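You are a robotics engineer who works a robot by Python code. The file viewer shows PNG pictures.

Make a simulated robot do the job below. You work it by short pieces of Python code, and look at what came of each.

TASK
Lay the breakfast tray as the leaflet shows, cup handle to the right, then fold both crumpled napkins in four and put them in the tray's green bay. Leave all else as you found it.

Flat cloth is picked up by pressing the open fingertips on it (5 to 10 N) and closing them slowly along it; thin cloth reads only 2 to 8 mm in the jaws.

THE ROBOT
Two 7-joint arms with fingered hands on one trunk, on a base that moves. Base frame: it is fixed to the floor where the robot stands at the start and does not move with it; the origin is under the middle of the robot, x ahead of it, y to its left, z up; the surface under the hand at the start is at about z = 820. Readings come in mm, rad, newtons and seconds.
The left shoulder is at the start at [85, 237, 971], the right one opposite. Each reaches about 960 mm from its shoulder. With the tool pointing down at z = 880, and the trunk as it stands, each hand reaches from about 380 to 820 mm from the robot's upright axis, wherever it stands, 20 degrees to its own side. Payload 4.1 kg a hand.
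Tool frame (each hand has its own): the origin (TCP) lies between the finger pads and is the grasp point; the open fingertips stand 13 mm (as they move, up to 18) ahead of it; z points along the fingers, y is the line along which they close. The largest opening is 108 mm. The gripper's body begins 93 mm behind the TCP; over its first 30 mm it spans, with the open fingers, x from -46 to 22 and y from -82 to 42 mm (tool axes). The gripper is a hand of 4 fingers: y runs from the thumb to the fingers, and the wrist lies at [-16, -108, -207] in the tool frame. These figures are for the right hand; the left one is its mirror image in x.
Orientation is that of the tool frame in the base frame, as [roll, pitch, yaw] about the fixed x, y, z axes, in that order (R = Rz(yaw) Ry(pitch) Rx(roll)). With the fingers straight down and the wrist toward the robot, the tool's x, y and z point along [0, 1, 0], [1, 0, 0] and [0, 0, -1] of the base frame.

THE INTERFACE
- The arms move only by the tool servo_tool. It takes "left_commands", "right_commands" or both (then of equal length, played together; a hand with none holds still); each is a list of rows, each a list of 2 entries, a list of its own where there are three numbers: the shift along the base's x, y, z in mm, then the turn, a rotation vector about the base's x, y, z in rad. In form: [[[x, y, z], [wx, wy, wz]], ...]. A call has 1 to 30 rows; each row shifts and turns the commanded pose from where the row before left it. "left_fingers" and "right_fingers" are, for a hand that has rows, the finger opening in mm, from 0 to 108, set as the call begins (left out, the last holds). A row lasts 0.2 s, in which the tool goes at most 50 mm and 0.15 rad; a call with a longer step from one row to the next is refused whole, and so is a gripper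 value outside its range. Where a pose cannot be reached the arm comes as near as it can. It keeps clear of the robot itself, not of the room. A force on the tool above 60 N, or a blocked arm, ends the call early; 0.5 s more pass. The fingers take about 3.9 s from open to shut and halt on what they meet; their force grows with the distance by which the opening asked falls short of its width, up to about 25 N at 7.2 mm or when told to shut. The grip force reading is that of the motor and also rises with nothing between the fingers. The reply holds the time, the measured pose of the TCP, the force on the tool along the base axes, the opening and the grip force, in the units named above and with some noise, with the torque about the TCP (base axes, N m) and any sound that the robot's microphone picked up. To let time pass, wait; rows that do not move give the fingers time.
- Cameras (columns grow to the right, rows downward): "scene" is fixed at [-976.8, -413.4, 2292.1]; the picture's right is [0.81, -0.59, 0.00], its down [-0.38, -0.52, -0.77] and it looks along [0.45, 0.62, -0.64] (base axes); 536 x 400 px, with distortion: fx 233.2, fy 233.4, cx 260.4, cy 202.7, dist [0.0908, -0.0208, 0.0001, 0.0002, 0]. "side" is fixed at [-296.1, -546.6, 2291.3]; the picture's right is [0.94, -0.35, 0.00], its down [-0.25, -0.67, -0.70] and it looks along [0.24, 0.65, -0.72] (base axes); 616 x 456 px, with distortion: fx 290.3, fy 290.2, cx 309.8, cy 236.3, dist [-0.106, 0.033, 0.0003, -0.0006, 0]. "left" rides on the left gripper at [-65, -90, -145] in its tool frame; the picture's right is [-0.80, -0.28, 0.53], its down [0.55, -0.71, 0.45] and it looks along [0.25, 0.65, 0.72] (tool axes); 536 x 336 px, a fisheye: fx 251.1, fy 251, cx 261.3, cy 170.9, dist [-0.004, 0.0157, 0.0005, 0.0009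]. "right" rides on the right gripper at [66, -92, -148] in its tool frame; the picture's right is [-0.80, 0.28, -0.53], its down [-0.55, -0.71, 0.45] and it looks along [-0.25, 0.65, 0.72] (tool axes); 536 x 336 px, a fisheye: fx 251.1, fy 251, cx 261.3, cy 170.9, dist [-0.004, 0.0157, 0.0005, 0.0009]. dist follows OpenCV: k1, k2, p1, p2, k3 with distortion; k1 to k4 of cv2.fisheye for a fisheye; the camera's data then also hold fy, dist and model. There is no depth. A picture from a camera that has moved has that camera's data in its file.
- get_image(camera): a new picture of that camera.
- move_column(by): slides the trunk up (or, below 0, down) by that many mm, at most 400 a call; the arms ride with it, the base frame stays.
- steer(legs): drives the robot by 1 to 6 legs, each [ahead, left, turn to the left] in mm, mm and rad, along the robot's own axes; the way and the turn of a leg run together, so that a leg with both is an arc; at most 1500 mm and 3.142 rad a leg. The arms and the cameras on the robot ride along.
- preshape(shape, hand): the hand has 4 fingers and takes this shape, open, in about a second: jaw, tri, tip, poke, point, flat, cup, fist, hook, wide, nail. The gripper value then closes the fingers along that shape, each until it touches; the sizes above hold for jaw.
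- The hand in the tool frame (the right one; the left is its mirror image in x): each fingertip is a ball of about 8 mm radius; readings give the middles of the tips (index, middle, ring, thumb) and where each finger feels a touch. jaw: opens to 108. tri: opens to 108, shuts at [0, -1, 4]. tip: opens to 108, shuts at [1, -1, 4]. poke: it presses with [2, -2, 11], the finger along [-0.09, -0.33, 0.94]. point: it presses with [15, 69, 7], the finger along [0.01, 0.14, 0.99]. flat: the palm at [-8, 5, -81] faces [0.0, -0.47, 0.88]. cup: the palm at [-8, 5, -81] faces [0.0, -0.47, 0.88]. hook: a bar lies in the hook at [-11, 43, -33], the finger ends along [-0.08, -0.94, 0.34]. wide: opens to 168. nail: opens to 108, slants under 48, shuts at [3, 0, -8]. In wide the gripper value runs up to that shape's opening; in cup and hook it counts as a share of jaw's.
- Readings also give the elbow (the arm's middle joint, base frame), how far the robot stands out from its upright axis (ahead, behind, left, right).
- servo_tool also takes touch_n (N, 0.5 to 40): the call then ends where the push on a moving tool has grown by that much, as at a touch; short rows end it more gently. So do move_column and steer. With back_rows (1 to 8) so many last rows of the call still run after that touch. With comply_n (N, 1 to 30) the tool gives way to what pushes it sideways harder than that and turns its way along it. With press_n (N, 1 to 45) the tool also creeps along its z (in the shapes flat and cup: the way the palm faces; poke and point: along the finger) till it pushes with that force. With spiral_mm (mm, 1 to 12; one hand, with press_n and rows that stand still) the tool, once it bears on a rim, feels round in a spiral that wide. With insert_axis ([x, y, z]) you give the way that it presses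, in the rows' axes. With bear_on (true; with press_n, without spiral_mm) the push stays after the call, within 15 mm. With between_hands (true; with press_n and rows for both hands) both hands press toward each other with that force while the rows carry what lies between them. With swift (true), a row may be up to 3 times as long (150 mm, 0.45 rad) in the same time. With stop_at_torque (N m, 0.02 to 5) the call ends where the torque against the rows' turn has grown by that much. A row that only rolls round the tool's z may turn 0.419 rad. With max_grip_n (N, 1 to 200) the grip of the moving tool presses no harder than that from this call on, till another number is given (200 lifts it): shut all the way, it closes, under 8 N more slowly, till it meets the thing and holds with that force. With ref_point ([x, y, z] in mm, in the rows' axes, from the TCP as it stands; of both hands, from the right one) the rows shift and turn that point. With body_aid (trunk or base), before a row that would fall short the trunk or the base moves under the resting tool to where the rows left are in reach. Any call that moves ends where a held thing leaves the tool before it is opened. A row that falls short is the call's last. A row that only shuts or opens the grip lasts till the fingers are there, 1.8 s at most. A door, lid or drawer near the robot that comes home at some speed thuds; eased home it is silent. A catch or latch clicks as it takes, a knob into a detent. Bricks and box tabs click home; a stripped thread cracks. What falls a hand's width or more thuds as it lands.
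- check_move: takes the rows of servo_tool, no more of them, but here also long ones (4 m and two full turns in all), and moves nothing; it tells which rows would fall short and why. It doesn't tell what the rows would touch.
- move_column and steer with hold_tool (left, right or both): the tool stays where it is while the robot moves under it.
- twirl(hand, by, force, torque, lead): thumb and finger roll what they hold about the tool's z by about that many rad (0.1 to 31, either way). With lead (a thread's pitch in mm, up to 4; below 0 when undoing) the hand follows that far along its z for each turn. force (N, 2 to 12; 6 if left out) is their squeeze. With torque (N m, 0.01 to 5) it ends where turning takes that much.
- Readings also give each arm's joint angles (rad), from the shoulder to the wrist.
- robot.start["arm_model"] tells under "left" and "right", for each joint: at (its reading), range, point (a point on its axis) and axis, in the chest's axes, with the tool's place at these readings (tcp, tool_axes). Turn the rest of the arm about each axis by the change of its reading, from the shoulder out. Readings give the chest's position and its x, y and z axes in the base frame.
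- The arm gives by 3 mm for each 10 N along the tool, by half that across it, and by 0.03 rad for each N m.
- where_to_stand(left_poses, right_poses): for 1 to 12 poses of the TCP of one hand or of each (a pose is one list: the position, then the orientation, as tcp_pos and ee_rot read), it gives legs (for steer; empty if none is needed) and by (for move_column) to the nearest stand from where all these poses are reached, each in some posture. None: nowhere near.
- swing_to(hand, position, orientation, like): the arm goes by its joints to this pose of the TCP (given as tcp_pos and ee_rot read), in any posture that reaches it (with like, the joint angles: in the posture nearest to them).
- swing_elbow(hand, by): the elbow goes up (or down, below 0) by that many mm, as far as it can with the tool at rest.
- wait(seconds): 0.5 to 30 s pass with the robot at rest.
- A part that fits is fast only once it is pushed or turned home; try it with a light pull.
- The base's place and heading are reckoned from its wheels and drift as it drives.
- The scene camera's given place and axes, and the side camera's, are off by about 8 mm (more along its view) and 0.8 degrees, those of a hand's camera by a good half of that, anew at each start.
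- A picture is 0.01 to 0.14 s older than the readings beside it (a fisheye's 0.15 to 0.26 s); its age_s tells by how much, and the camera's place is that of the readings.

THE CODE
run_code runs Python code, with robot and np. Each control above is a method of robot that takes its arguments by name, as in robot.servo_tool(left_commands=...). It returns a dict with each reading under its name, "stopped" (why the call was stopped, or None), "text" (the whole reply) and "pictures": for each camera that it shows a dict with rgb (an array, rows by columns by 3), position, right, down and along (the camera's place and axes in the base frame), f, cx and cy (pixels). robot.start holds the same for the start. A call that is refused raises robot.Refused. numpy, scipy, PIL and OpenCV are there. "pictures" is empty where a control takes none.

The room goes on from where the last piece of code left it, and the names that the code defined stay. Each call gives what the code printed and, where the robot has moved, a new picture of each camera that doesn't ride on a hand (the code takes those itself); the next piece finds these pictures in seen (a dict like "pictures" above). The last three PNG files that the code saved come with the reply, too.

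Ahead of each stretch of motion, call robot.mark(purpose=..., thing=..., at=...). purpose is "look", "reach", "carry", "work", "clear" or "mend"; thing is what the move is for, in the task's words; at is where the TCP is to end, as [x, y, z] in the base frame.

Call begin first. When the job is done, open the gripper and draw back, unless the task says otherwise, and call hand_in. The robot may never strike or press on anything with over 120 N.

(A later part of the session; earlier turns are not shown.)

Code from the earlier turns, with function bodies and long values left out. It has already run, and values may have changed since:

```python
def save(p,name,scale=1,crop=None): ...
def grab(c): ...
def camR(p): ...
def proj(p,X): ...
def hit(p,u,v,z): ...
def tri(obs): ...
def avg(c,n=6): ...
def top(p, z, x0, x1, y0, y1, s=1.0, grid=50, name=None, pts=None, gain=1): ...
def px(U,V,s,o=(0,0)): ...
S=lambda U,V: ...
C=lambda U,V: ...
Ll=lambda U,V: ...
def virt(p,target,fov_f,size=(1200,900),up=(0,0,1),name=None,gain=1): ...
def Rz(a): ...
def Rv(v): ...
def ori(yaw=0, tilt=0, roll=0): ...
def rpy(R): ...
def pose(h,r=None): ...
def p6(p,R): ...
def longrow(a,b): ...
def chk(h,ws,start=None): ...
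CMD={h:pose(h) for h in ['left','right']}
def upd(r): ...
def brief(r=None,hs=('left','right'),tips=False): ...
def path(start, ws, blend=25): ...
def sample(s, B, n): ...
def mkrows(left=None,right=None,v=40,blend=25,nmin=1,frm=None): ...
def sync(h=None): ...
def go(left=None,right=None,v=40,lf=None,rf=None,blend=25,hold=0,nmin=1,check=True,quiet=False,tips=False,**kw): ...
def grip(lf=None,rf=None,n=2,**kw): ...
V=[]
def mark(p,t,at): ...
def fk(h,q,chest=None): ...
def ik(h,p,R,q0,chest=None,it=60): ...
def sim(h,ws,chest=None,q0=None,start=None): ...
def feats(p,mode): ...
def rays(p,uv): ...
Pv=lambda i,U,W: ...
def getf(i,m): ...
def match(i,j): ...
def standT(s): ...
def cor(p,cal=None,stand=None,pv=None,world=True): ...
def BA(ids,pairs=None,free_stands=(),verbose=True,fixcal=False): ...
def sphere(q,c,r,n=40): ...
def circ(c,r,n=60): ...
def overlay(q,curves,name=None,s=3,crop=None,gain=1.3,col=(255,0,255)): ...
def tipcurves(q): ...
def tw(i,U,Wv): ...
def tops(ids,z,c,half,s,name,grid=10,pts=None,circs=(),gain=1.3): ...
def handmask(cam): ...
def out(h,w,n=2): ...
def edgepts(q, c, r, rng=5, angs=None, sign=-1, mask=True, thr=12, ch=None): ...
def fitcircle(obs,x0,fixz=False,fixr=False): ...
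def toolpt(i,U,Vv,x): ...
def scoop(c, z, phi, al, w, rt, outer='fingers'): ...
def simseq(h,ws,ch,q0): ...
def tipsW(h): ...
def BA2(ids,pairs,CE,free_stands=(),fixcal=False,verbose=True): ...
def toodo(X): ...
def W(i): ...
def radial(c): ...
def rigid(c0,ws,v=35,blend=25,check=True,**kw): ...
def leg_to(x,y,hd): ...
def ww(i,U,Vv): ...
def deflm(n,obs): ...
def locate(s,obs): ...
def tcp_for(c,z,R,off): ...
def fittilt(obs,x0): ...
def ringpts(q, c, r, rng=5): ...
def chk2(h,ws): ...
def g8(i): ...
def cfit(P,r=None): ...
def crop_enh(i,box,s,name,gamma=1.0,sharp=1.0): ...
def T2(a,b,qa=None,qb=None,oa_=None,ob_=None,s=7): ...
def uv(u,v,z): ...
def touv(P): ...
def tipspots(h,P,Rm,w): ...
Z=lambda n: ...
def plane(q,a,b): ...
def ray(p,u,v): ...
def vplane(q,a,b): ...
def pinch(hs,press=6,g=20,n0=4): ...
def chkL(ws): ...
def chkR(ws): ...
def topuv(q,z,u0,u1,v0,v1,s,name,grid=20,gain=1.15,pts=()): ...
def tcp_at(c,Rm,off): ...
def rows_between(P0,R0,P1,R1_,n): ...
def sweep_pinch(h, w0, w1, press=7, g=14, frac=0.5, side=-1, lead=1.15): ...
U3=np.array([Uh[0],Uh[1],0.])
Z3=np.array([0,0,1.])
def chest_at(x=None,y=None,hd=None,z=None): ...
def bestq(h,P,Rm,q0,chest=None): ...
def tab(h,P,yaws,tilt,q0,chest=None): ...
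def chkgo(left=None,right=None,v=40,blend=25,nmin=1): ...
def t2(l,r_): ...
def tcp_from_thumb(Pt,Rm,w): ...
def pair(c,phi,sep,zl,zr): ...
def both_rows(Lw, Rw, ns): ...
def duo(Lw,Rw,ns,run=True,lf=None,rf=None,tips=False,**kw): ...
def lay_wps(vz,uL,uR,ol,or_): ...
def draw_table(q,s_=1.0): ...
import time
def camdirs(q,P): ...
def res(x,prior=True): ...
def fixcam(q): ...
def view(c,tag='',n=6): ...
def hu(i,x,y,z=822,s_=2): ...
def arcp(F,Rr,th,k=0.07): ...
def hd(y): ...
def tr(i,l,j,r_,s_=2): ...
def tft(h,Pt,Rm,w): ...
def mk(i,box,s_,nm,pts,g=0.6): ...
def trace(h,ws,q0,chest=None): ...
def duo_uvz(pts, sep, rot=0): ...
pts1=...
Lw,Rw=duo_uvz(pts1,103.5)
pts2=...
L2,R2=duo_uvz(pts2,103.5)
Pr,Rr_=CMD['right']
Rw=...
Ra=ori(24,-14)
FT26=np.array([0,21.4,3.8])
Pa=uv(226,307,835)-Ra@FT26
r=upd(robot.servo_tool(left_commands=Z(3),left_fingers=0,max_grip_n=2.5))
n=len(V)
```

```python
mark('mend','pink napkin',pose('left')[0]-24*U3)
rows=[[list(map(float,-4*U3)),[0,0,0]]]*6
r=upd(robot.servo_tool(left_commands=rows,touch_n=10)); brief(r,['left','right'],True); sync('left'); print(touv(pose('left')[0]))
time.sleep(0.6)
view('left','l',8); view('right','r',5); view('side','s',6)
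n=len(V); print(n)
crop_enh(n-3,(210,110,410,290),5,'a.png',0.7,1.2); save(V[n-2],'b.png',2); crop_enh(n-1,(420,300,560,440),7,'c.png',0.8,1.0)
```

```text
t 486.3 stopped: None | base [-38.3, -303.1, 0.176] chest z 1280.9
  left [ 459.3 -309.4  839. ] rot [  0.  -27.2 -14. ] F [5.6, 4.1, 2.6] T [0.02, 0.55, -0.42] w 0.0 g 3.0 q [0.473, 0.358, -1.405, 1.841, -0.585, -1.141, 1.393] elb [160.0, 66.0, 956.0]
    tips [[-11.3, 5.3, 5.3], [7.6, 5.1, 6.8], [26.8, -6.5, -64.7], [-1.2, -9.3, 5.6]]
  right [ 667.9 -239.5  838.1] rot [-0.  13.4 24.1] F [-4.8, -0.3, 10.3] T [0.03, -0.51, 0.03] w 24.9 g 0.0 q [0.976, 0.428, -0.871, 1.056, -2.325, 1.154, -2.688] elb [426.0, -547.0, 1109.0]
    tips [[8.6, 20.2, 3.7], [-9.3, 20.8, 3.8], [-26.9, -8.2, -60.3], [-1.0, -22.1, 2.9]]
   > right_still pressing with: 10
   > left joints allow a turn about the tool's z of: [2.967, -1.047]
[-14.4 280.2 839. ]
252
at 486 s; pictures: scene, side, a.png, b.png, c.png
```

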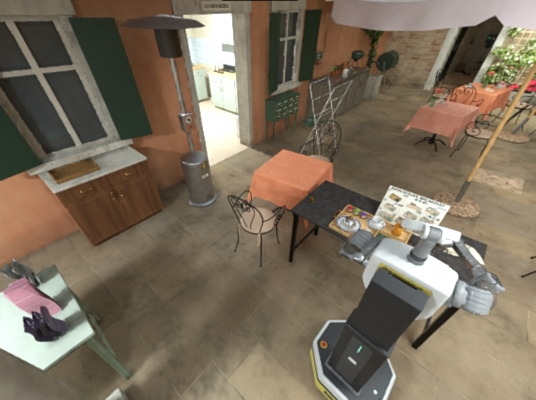

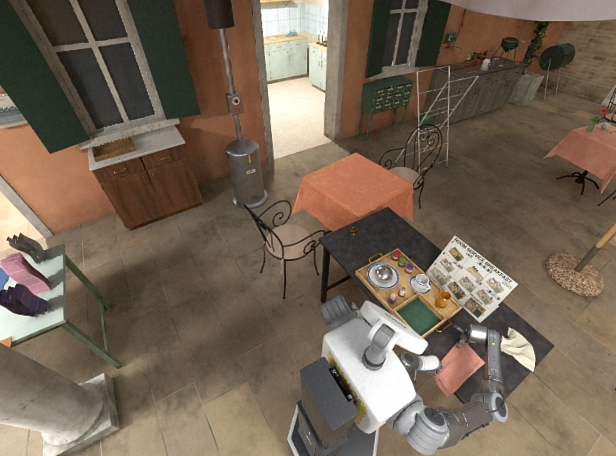

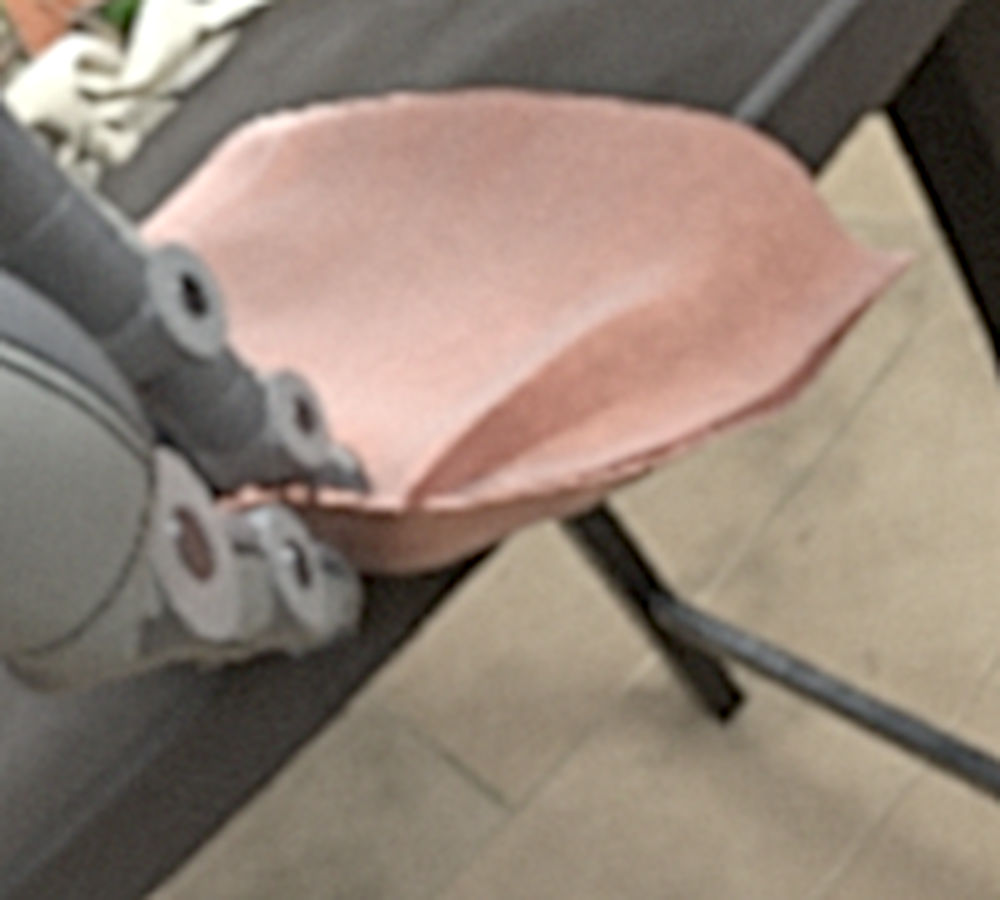

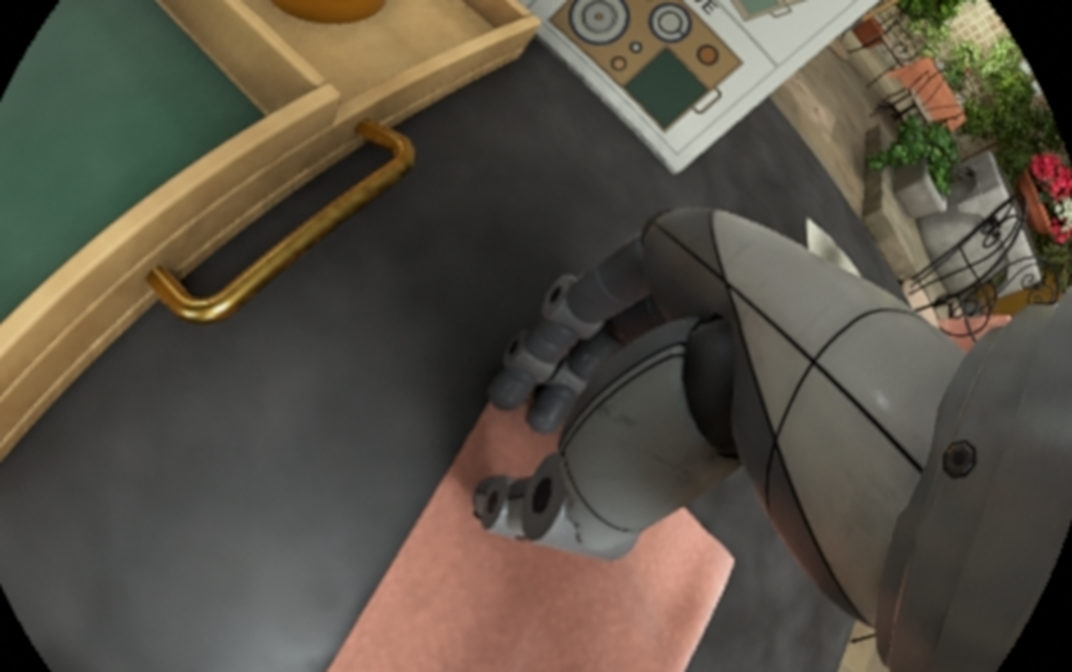

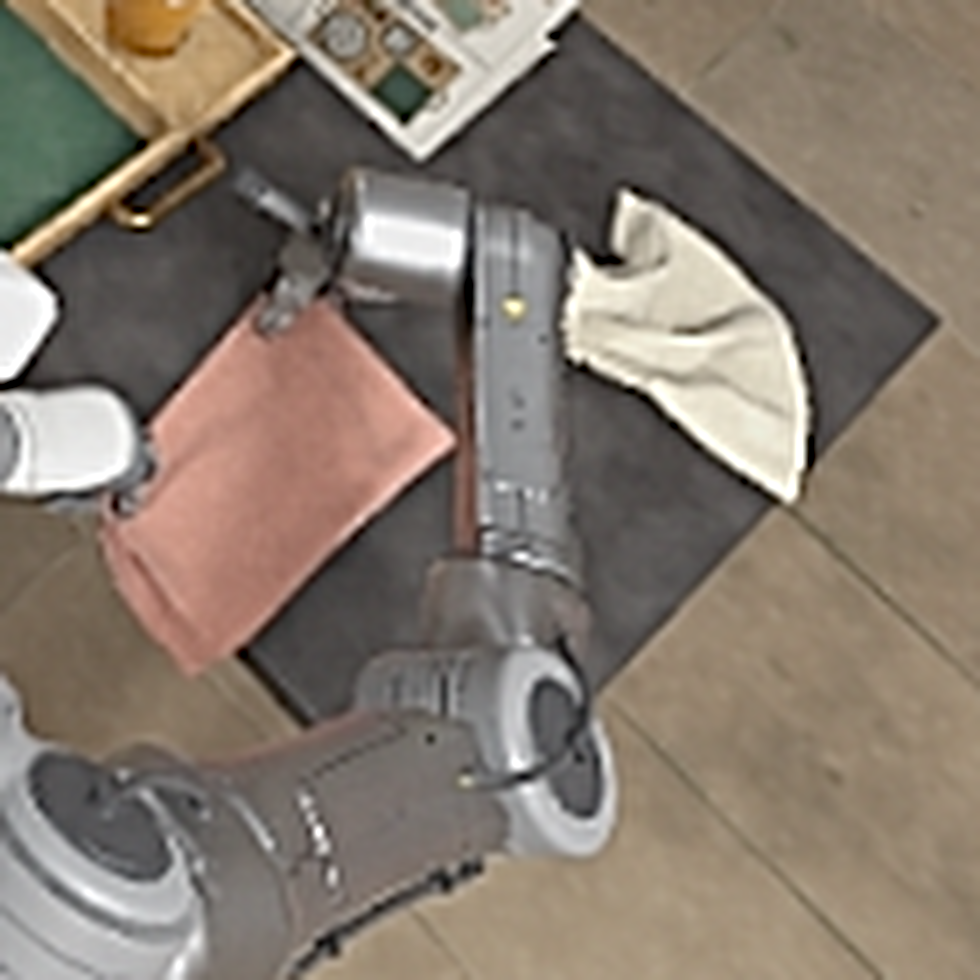

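```python
rows=[[list(map(float,-3*U3)),[0,0,0]]]*4+Z(2)
r=upd(robot.servo_tool(left_commands=rows,touch_n=8)); brief(r,['left','right'],True); sync('left'); print(touv(pose('left')[0]))
time.sleep(0.6)
view('left','l',8); view('right','r',5); view('side','s',6)
n=len(V); print(n)
crop_enh(n-3,(210,110,410,290),5,'a.png',0.7,1.2); save(V[n-2],'b.png',2); crop_enh(n-1,(420,300,560,440),7,'c.png',0.8,1.0)
```

```text
t 488.1 stopped: None | base [-38.4, -303.2, 0.174] chest z 1281.1
  left [ 449.  -311.3  839.2] rot [  0.1 -27.3 -14. ] F [9.4, 6.3, 1.3] T [-0.01, 0.46, -0.44] w 0.0 g 2.7 q [0.454, 0.354, -1.414, 1.855, -0.606, -1.157, 1.386] elb [153.0, 64.0, 953.0]
    tips [[-11.3, 5.3, 5.3], [7.7, 6.3, 7.0], [26.8, -6.5, -64.7], [-1.2, -9.3, 5.6]]
  right [ 665.9 -240.3  836.8] rot [-0.  13.6 24.1] F [-8.1, -1.9, 13.0] T [0.02, -0.44, 0.04] w 24.0 g 0.1 q [0.974, 0.428, -0.874, 1.056, -2.325, 1.154, -2.688] elb [425.0, -547.0, 1108.0]
    tips [[9.1, 17.9, 3.3], [-10.0, 19.4, 3.7], [-26.9, -8.2, -60.3], [-1.0, -21.0, 2.9]]
   > left_mean force: [9.41, 6.52, 1.71]
   > right_mean force: [-8.49, -2.01, 11.41]
   > right_still pressing with: 10
   > left joints allow a turn about the tool's z of: [2.967, -1.047]
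[-24.8 280.6 839.2]
255
at 488 s; pictures: scene, side, a.png, b.png, c.png
```

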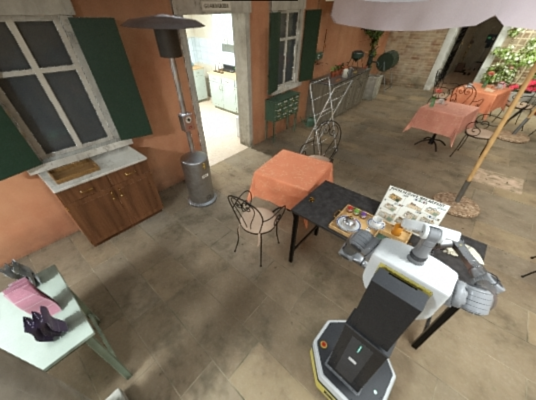

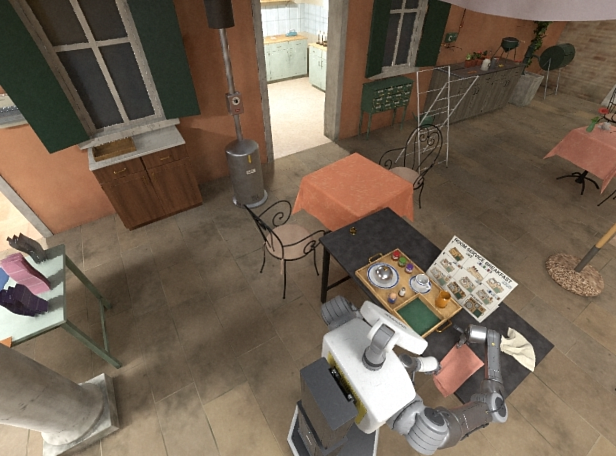

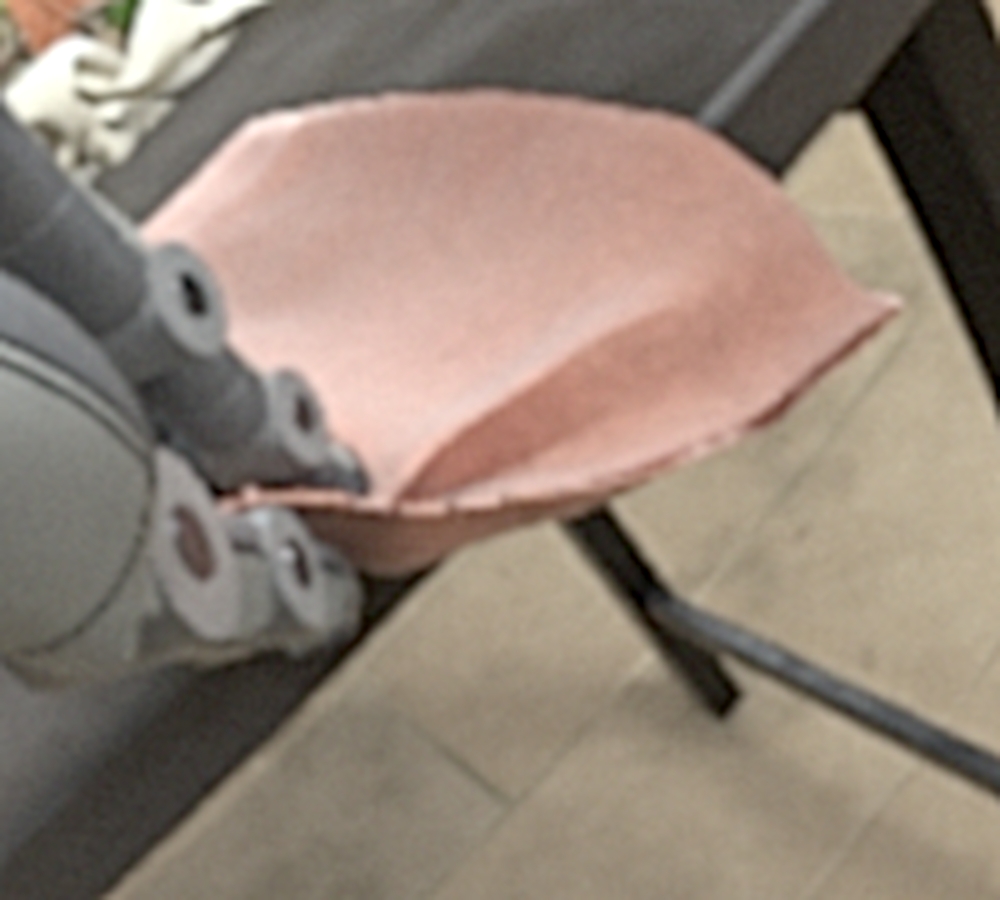

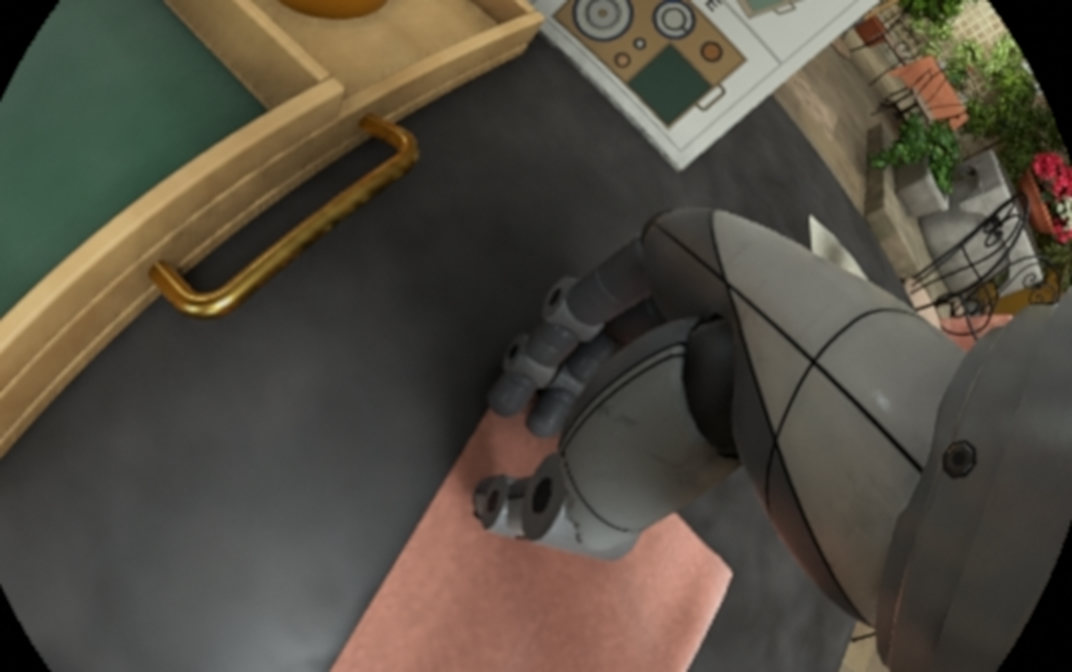

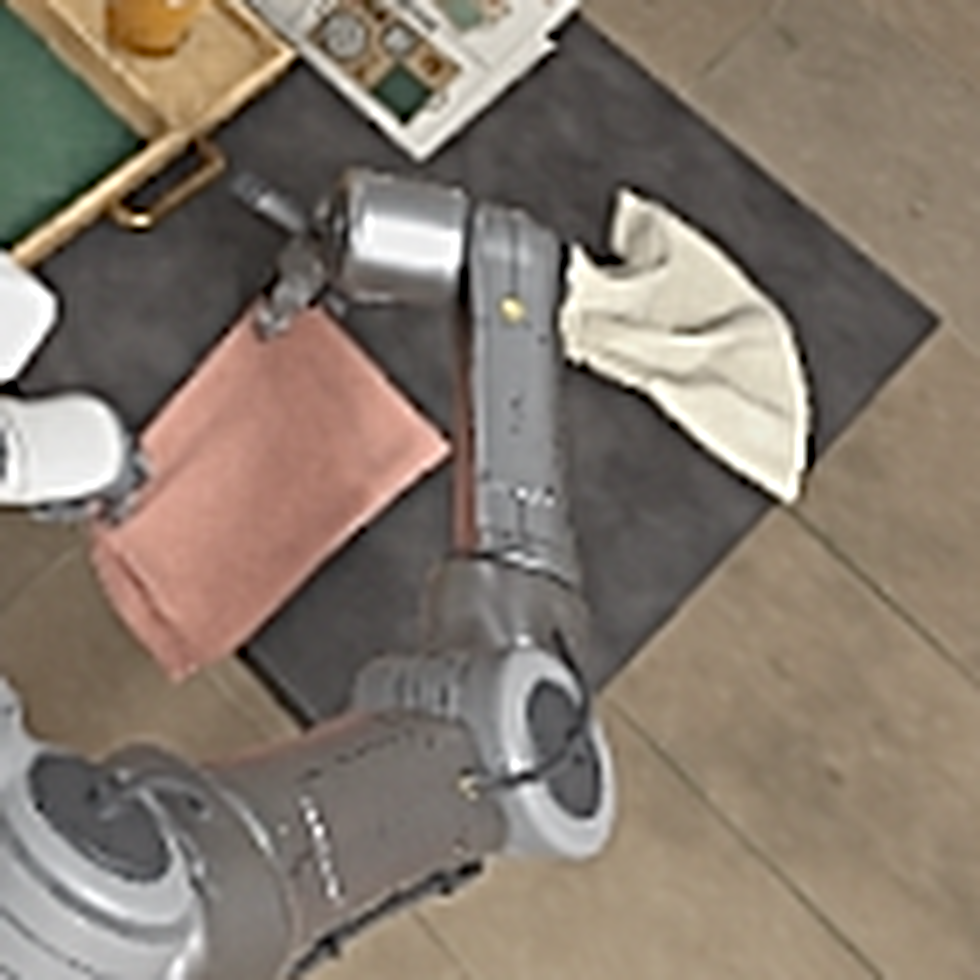

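```python
Pl,Rl=CMD['left']
r=go(left=[(Pl-2*Z3,ori(-14,40))],v=25,quiet=True)
r=upd(robot.servo_tool(left_commands=Z(2),left_fingers=12)); brief(r,['left','right'],True); sync('left'); print(touv(pose('left')[0]))
time.sleep(0.6)
view('left','l',8); view('right','r',5); view('side','s',6)
n=len(V); print(n)
crop_enh(n-3,(210,110,410,290),5,'a.png',0.7,1.2); save(V[n-2],'b.png',2); crop_enh(n-1,(420,300,560,440),7,'c.png',0.8,1.0)
```

```text
t 491.6 stopped: None | base [-38.4, -303.1, 0.176] chest z 1281.3
  left [ 447.7 -311.6  836.7] rot [  0.2 -39.9 -13.9] F [0.8, 1.8, 0.7] T [0.07, 0.28, -0.21] w 13.7 g 0.1 q [0.398, 0.37, -1.433, 1.731, -0.969, -1.047, 1.627] elb [130.0, 69.0, 945.0]
    tips [[-9.2, 13.8, 3.6], [10.5, 12.4, 4.6], [27.0, -7.8, -59.9], [0.0, -13.4, 3.1]]
  right [ 667.3 -239.4  839.1] rot [ 0.1 13.3 24.1] F [-4.4, 1.4, 10.0] T [0.01, -0.62, -0.11] w 25.9 g 0.1 q [0.976, 0.428, -0.873, 1.056, -2.323, 1.15, -2.688] elb [426.0, -547.0, 1109.0]
    tips [[9.6, 23.6, 4.5], [-9.0, 20.0, 4.5], [-26.9, -8.2, -60.3], [-0.7, -21.7, 2.9]]
   > left_mean force: [1.66, 2.25, 1.4]
   > right_mean force: [-6.1, -0.88, 12.5]
   > right_still pressing with: 10
   > left joints allow a turn about the tool's z of: [2.793, -1.222]
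[-26.2 280.6 836.7]
258
at 492 s; pictures: scene, side, a.png, b.png, c.png
```

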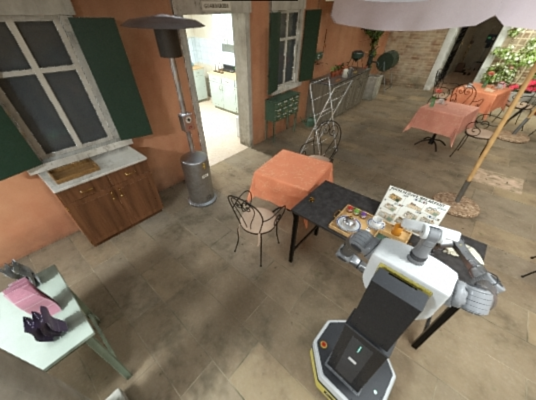

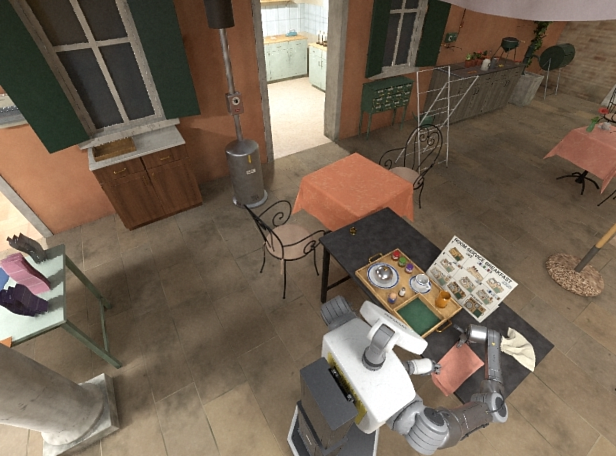

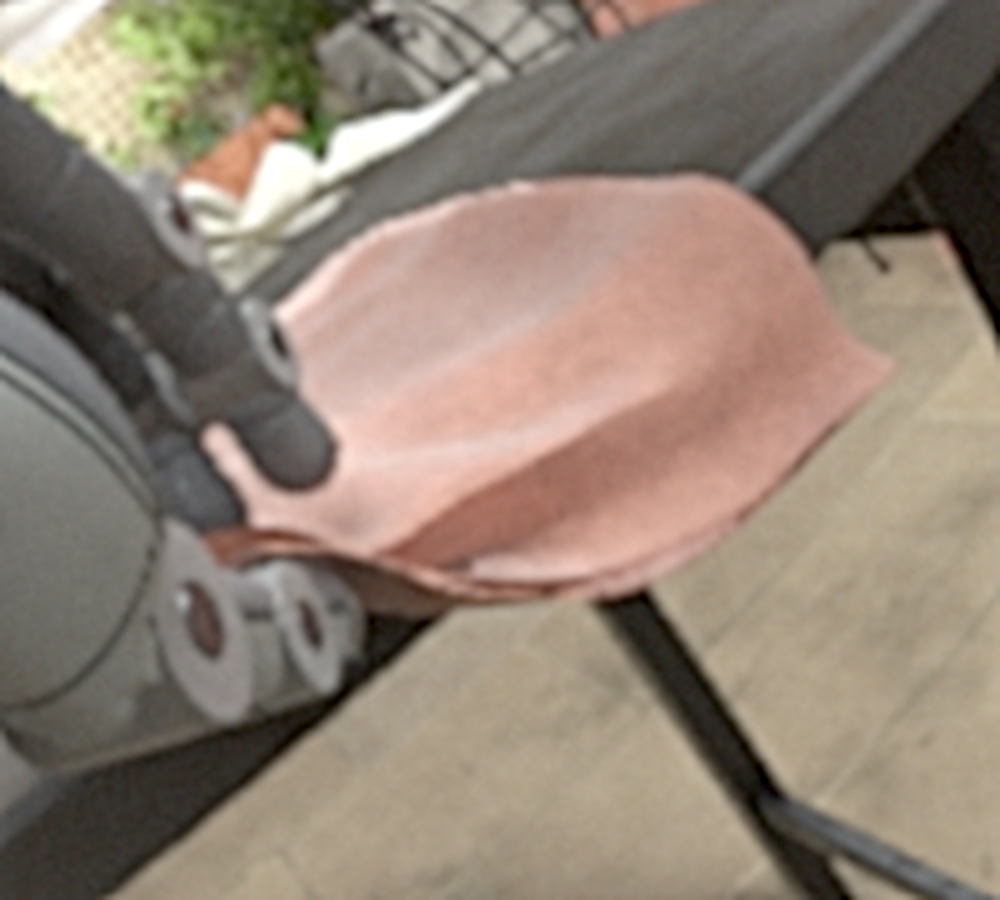

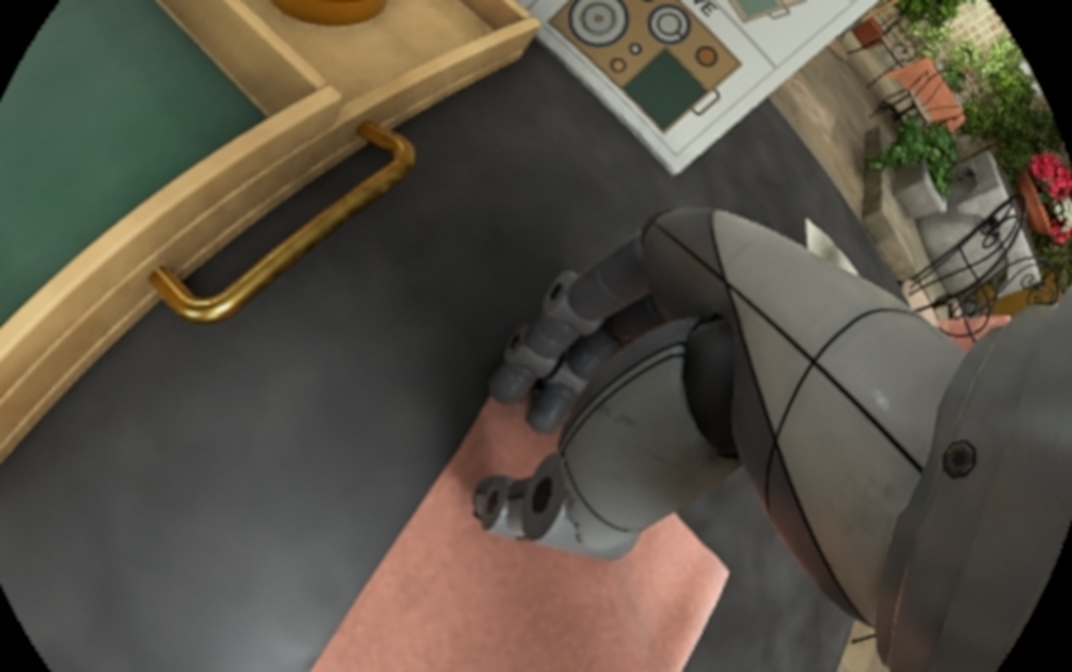

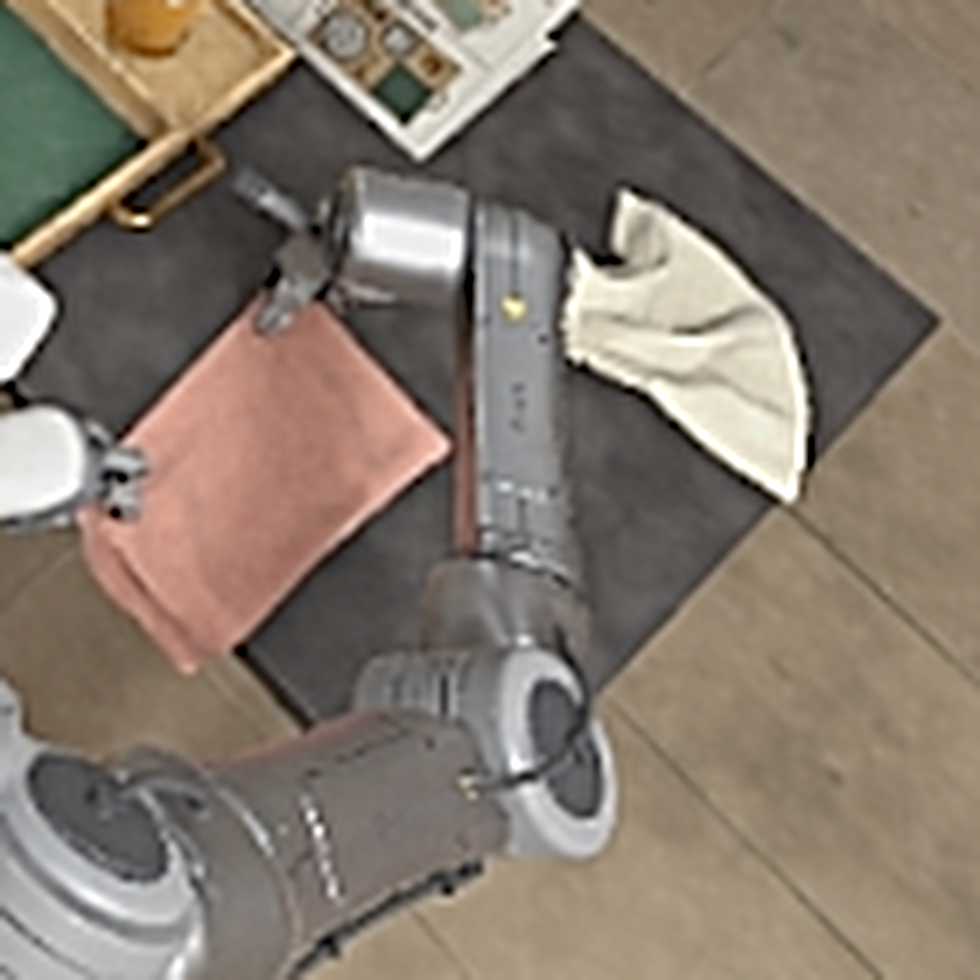

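```python
r=upd(robot.servo_tool(left_commands=Z(4),left_fingers=0,max_grip_n=14)); brief(r,['left'],True); sync()
Pr,Rr_=CMD['right']
Rw=[(Pr+25*Z3,Rr_),(uv(170,240,895),ori(28,-3))]
mark('reach','pink napkin',Rw[-1][0])
r=duo(None,Rw,[2,4],rf=40)
time.sleep(0.6)
view('left','l',8); view('right','r',5); view('side','s',6)
n=len(V); print(n)
crop_enh(n-3,(210,110,410,290),5,'a.png',0.7,1.2); topuv(V[n-2],822,-20,320,100,400,2.6,'b.png'); crop_enh(n-1,(420,300,560,440),7,'c.png',0.8,1.0)
```

```text
t 494.1 stopped: None | base [-38.4, -303.2, 0.176] chest z 1281.4
  left [ 447.8 -311.5  836.6] rot [  0.2 -39.9 -14. ] F [1.3, 1.9, 0.8] T [0.1, 0.27, -0.2] w 0.0 g 14.0 q [0.398, 0.37, -1.435, 1.731, -0.969, -1.047, 1.627] elb [130.0, 69.0, 945.0]
    tips [[-10.2, 2.9, 4.8], [6.7, 3.9, 4.8], [27.0, -4.3, -70.7], [-0.8, -9.0, 5.1]]
   > left_mean force: [1.14, 1.88, 0.79]
   > right_mean force: [-2.28, 2.46, 9.47]
   > right_still pressing with: 10
   > left joints allow a turn about the tool's z of: [2.793, -1.222]
t 495.9 stopped: None | base [-38.4, -303.1, 0.176] chest z 1281.4
  right [ 645.7 -311.6  888.8] rot [-0.2  3.8 27.9] F [-1.3, 1.3, 0.5] T [-0.17, -0.07, 0.02] w 38.7 g 0.0 q [0.859, 0.705, -0.84, 1.494, -2.335, 1.121, -2.621] elb [402.0, -659.0, 1117.0]
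   > right joints allow a turn about the tool's z of: [2.443, -0.175]
  uv right [167.2 238.  888.8] err [-2.3 -2.5 -6.2]
261
at 498 s; pictures: scene, side, a.png, b.png, c.png
```

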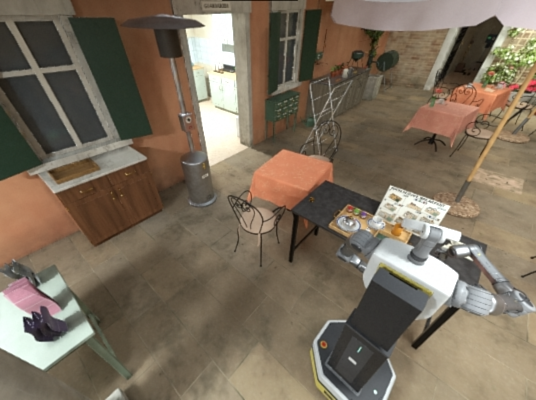

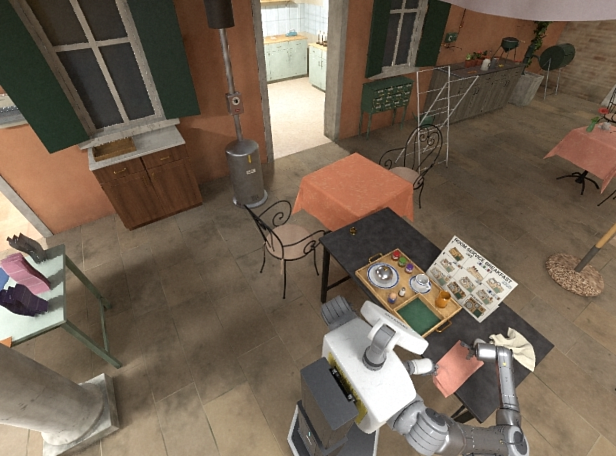

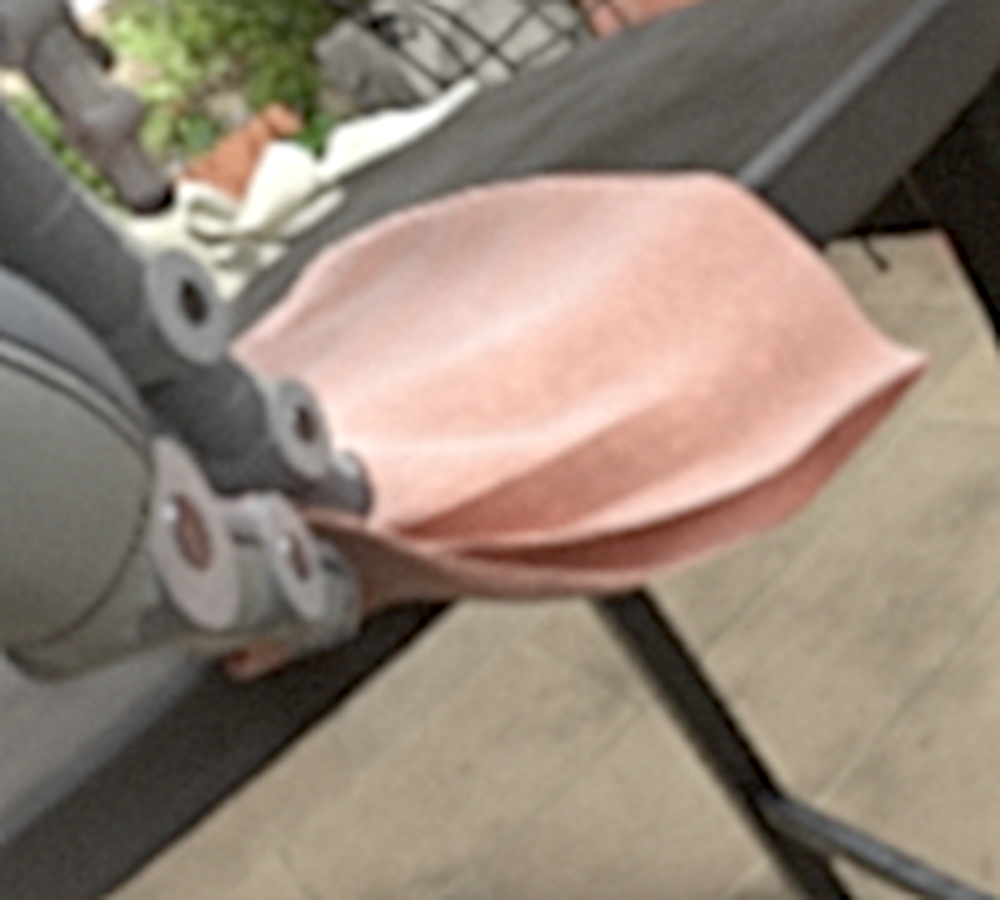

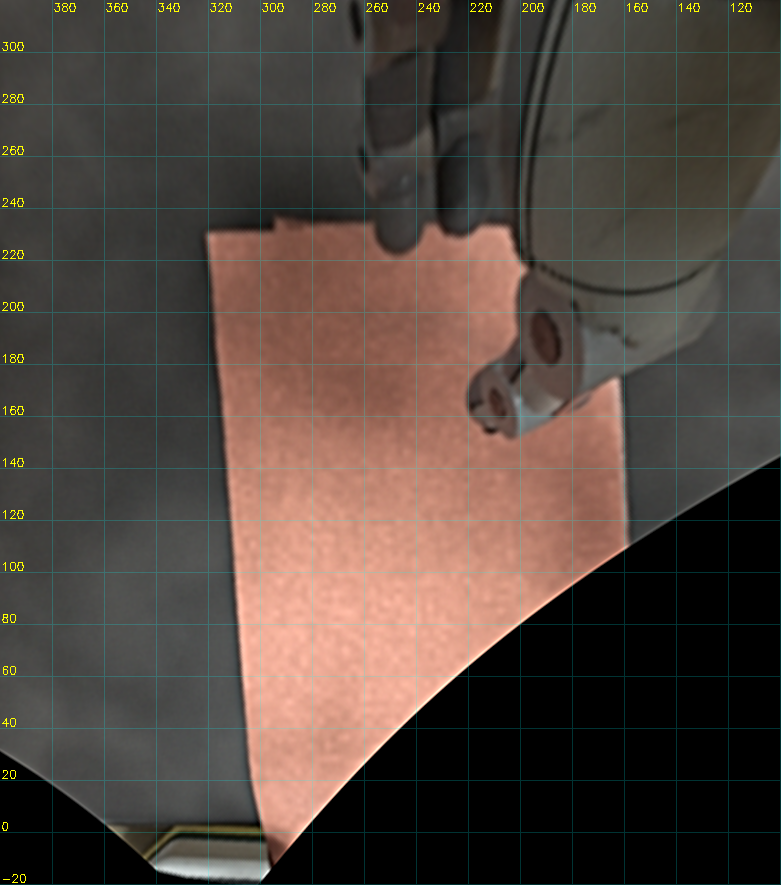

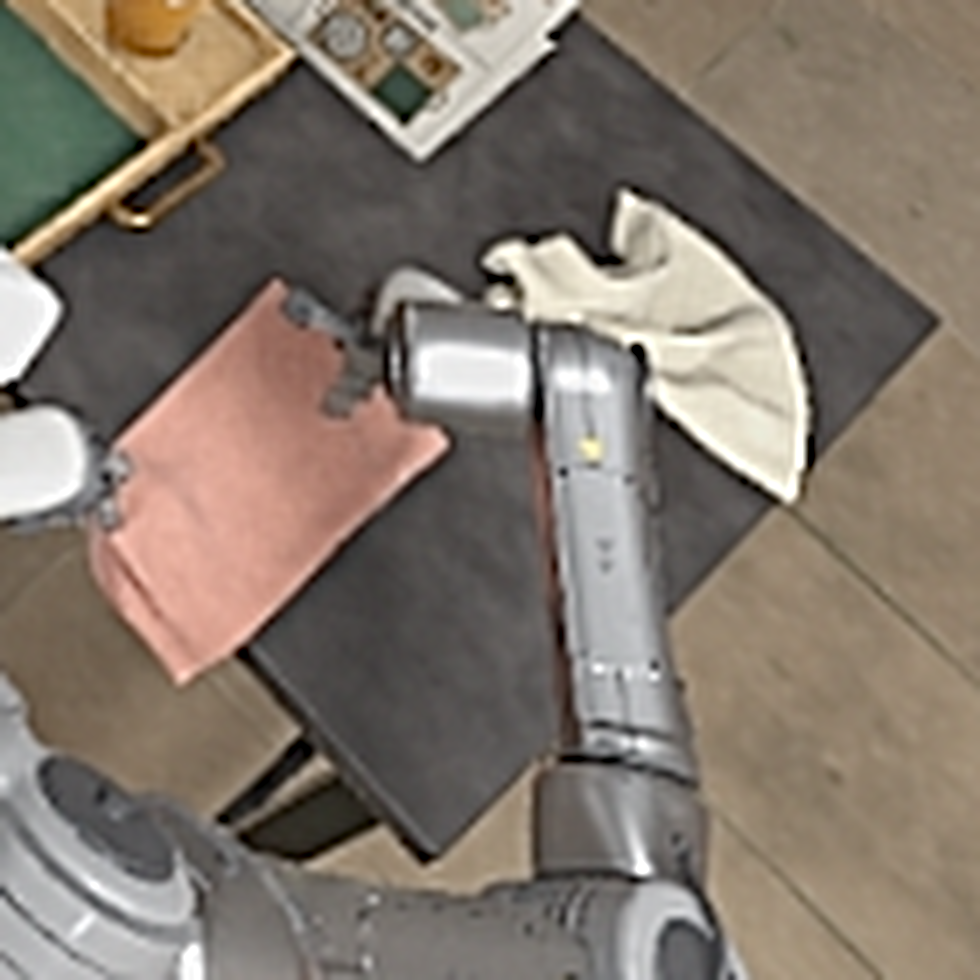

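```python
sync('right')
X,e=tri([(V[258],926/5+210-.5,362/5+110-.5),(V[260],180/7+420-.5,683/7+300-.5)]); print(touv(X),e)
Rw=[(uv(60,185,895),ori(38,14)),(uv(-45,160,880),ori(46,28))]
duo(None,Rw,[4,4],run=False)
mark('reach','pink napkin',Rw[-1][0])
r=duo(None,Rw,[4,4],rf=44,tips=True)
time.sleep(0.6)
view('left','l',8); view('right','r',8)
n=len(V); print(n)
save(V[n-2],'a.png',2); save(V[n-1],'b.png',2)
```

```text
[-42.2 168.9 781.1] [array([ 1.1, -0.1]), array([ 0. , -0.2])]
n 8 {'right': (np.float64(36.9), np.float64(0.107))} sep None
every row is in reach
t 503.9 stopped: None | base [-38.4, -303.2, 0.174] chest z 1280.8
  right [ 455.6 -432.7  879.5] rot [  0.  -27.9  46.1] F [-0.6, 0.9, -1.3] T [0.29, -0.28, -0.11] w 41.9 g 0.1 q [0.087, 1.18, -0.611, 2.157, -2.731, 0.312, -2.546] elb [179.0, -860.0, 1122.0]
    tips [[8.9, 30.3, 4.5], [-9.1, 30.4, 4.8], [-26.9, -8.2, -60.3], [-2.0, -29.3, 2.7]]
   > right joints allow a turn about the tool's z of: [0.873, -1.396]
  uv right [-44.5 160.6 879.5] err [ 0.4  0.7 -0.5]
263
at 506 s; pictures: scene, side, a.png, b.png
```

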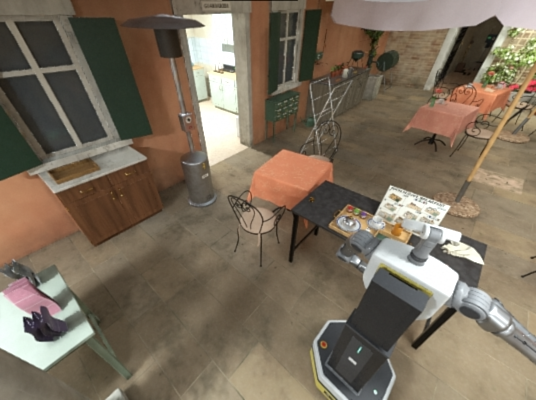

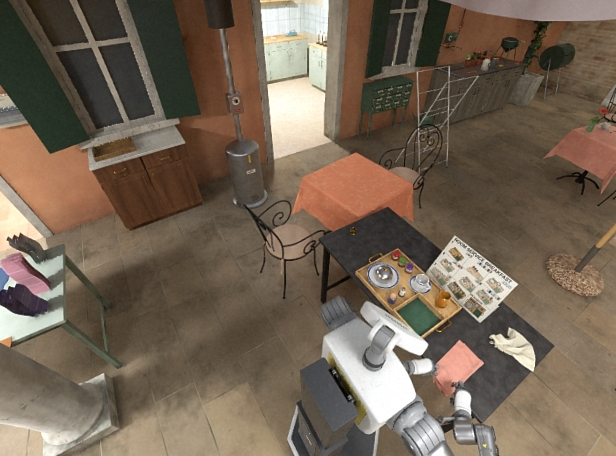

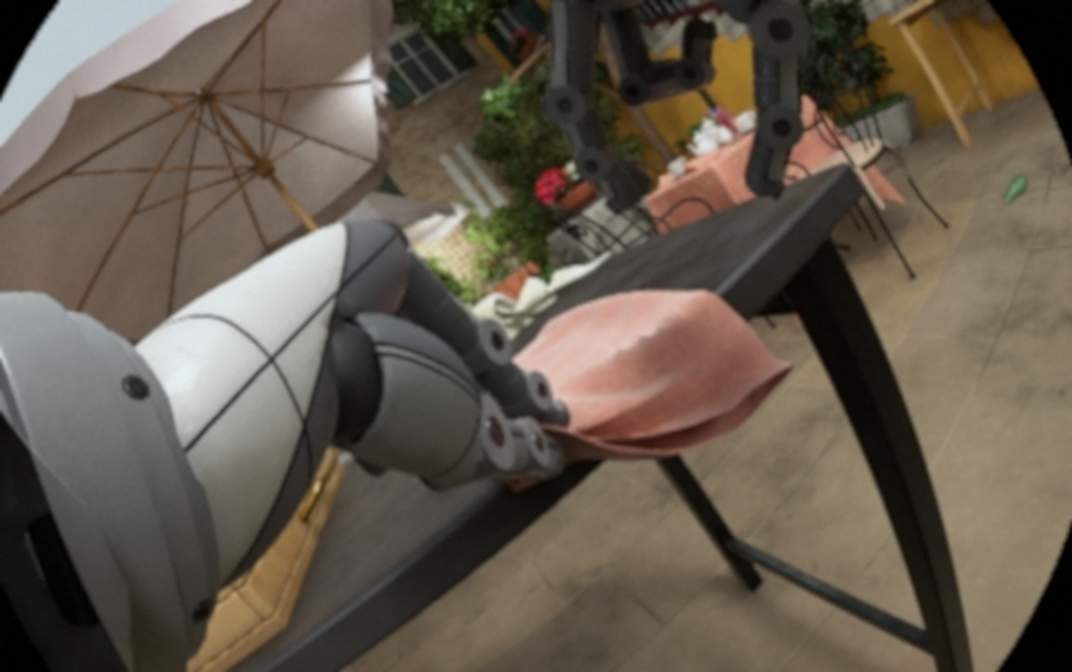

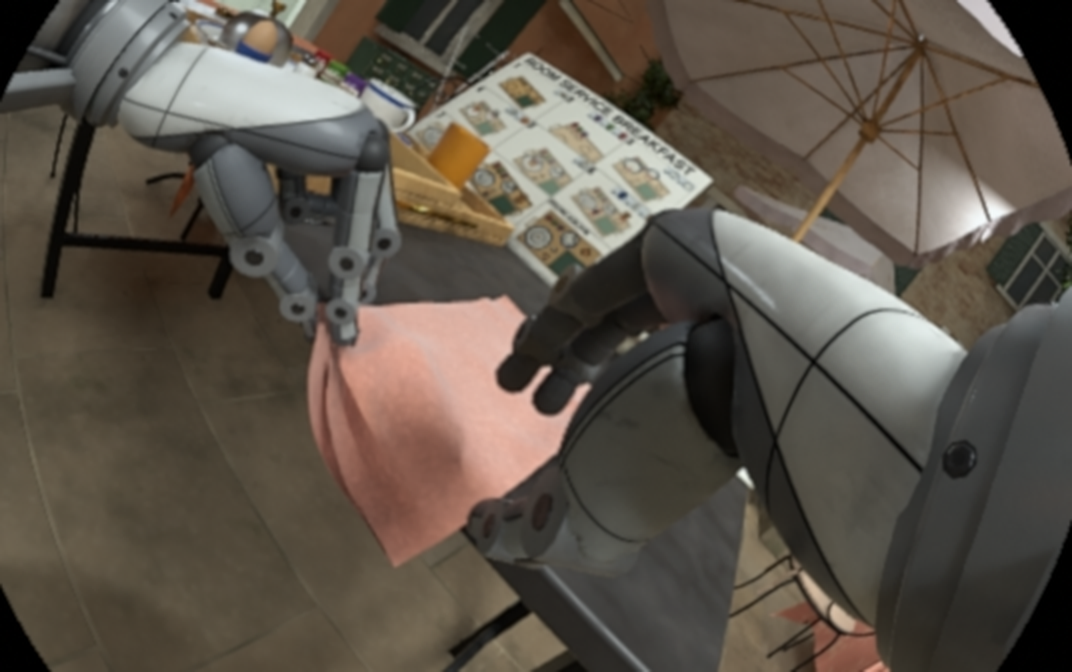

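```python
print('corner',tr(261,(792,367),262,(396,567)))
# points along the near edge: intersect left-camera rays with the right-camera silhouette
sil=np.array([(396,567),(380,543),(362,518),(345,492),(330,470),(316,440),(308,410),(308,380),(314,350)],float)
S_=np.concatenate([np.linspace(sil[i],sil[i+1],8) for i in range(len(sil)-1)])
for l in [(775,388),(755,410),(735,430),(700,446),(660,458)]:
    c_=[tr(261,l,262,s) for s in S_]; k=int(np.argmin([x[1] for x in c_])); print(l,c_[k])
sync('right')
for yw,tl in ((46,40),(52,45),(58,50),(50,50),(62,55)):
    Rq=ori(yw,tl)
    ws=[(tft('right',uv(-70,168,810),Rq,44),Rq),(tft('right',uv(-58,172,770),Rq,44),Rq),(tft('right',uv(-30,186,775),Rq,44),Rq),(tft('right',uv(-30,186,822),Rq,0),Rq)]
    print(yw,tl,chkgo(right=ws,v=20,blend=4))
```

```text
corner (array([-35.7, 164.4, 775.3]), np.float64(0.3))
(775, 388) (array([-32.6, 177.3, 773.1]), np.float64(0.2))
(755, 410) (array([-32.3, 193. , 773.3]), np.float64(0.0))
(735, 430) (array([-31.7, 207.2, 773.7]), np.float64(0.0))
(700, 446) (array([-41.9, 230.1, 788. ]), np.float64(0.3))
(660, 458) (array([-43.7, 247.6, 798.4]), np.float64(0.2))
46 40 n=11 every row is in reach
52 45 n=13 every row is in reach
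58 50 n=15 every row is in reach
50 50 n=14 every row is in reach
62 55 n=16 every row is in reach
at 509 s; pictures: scene, side
```

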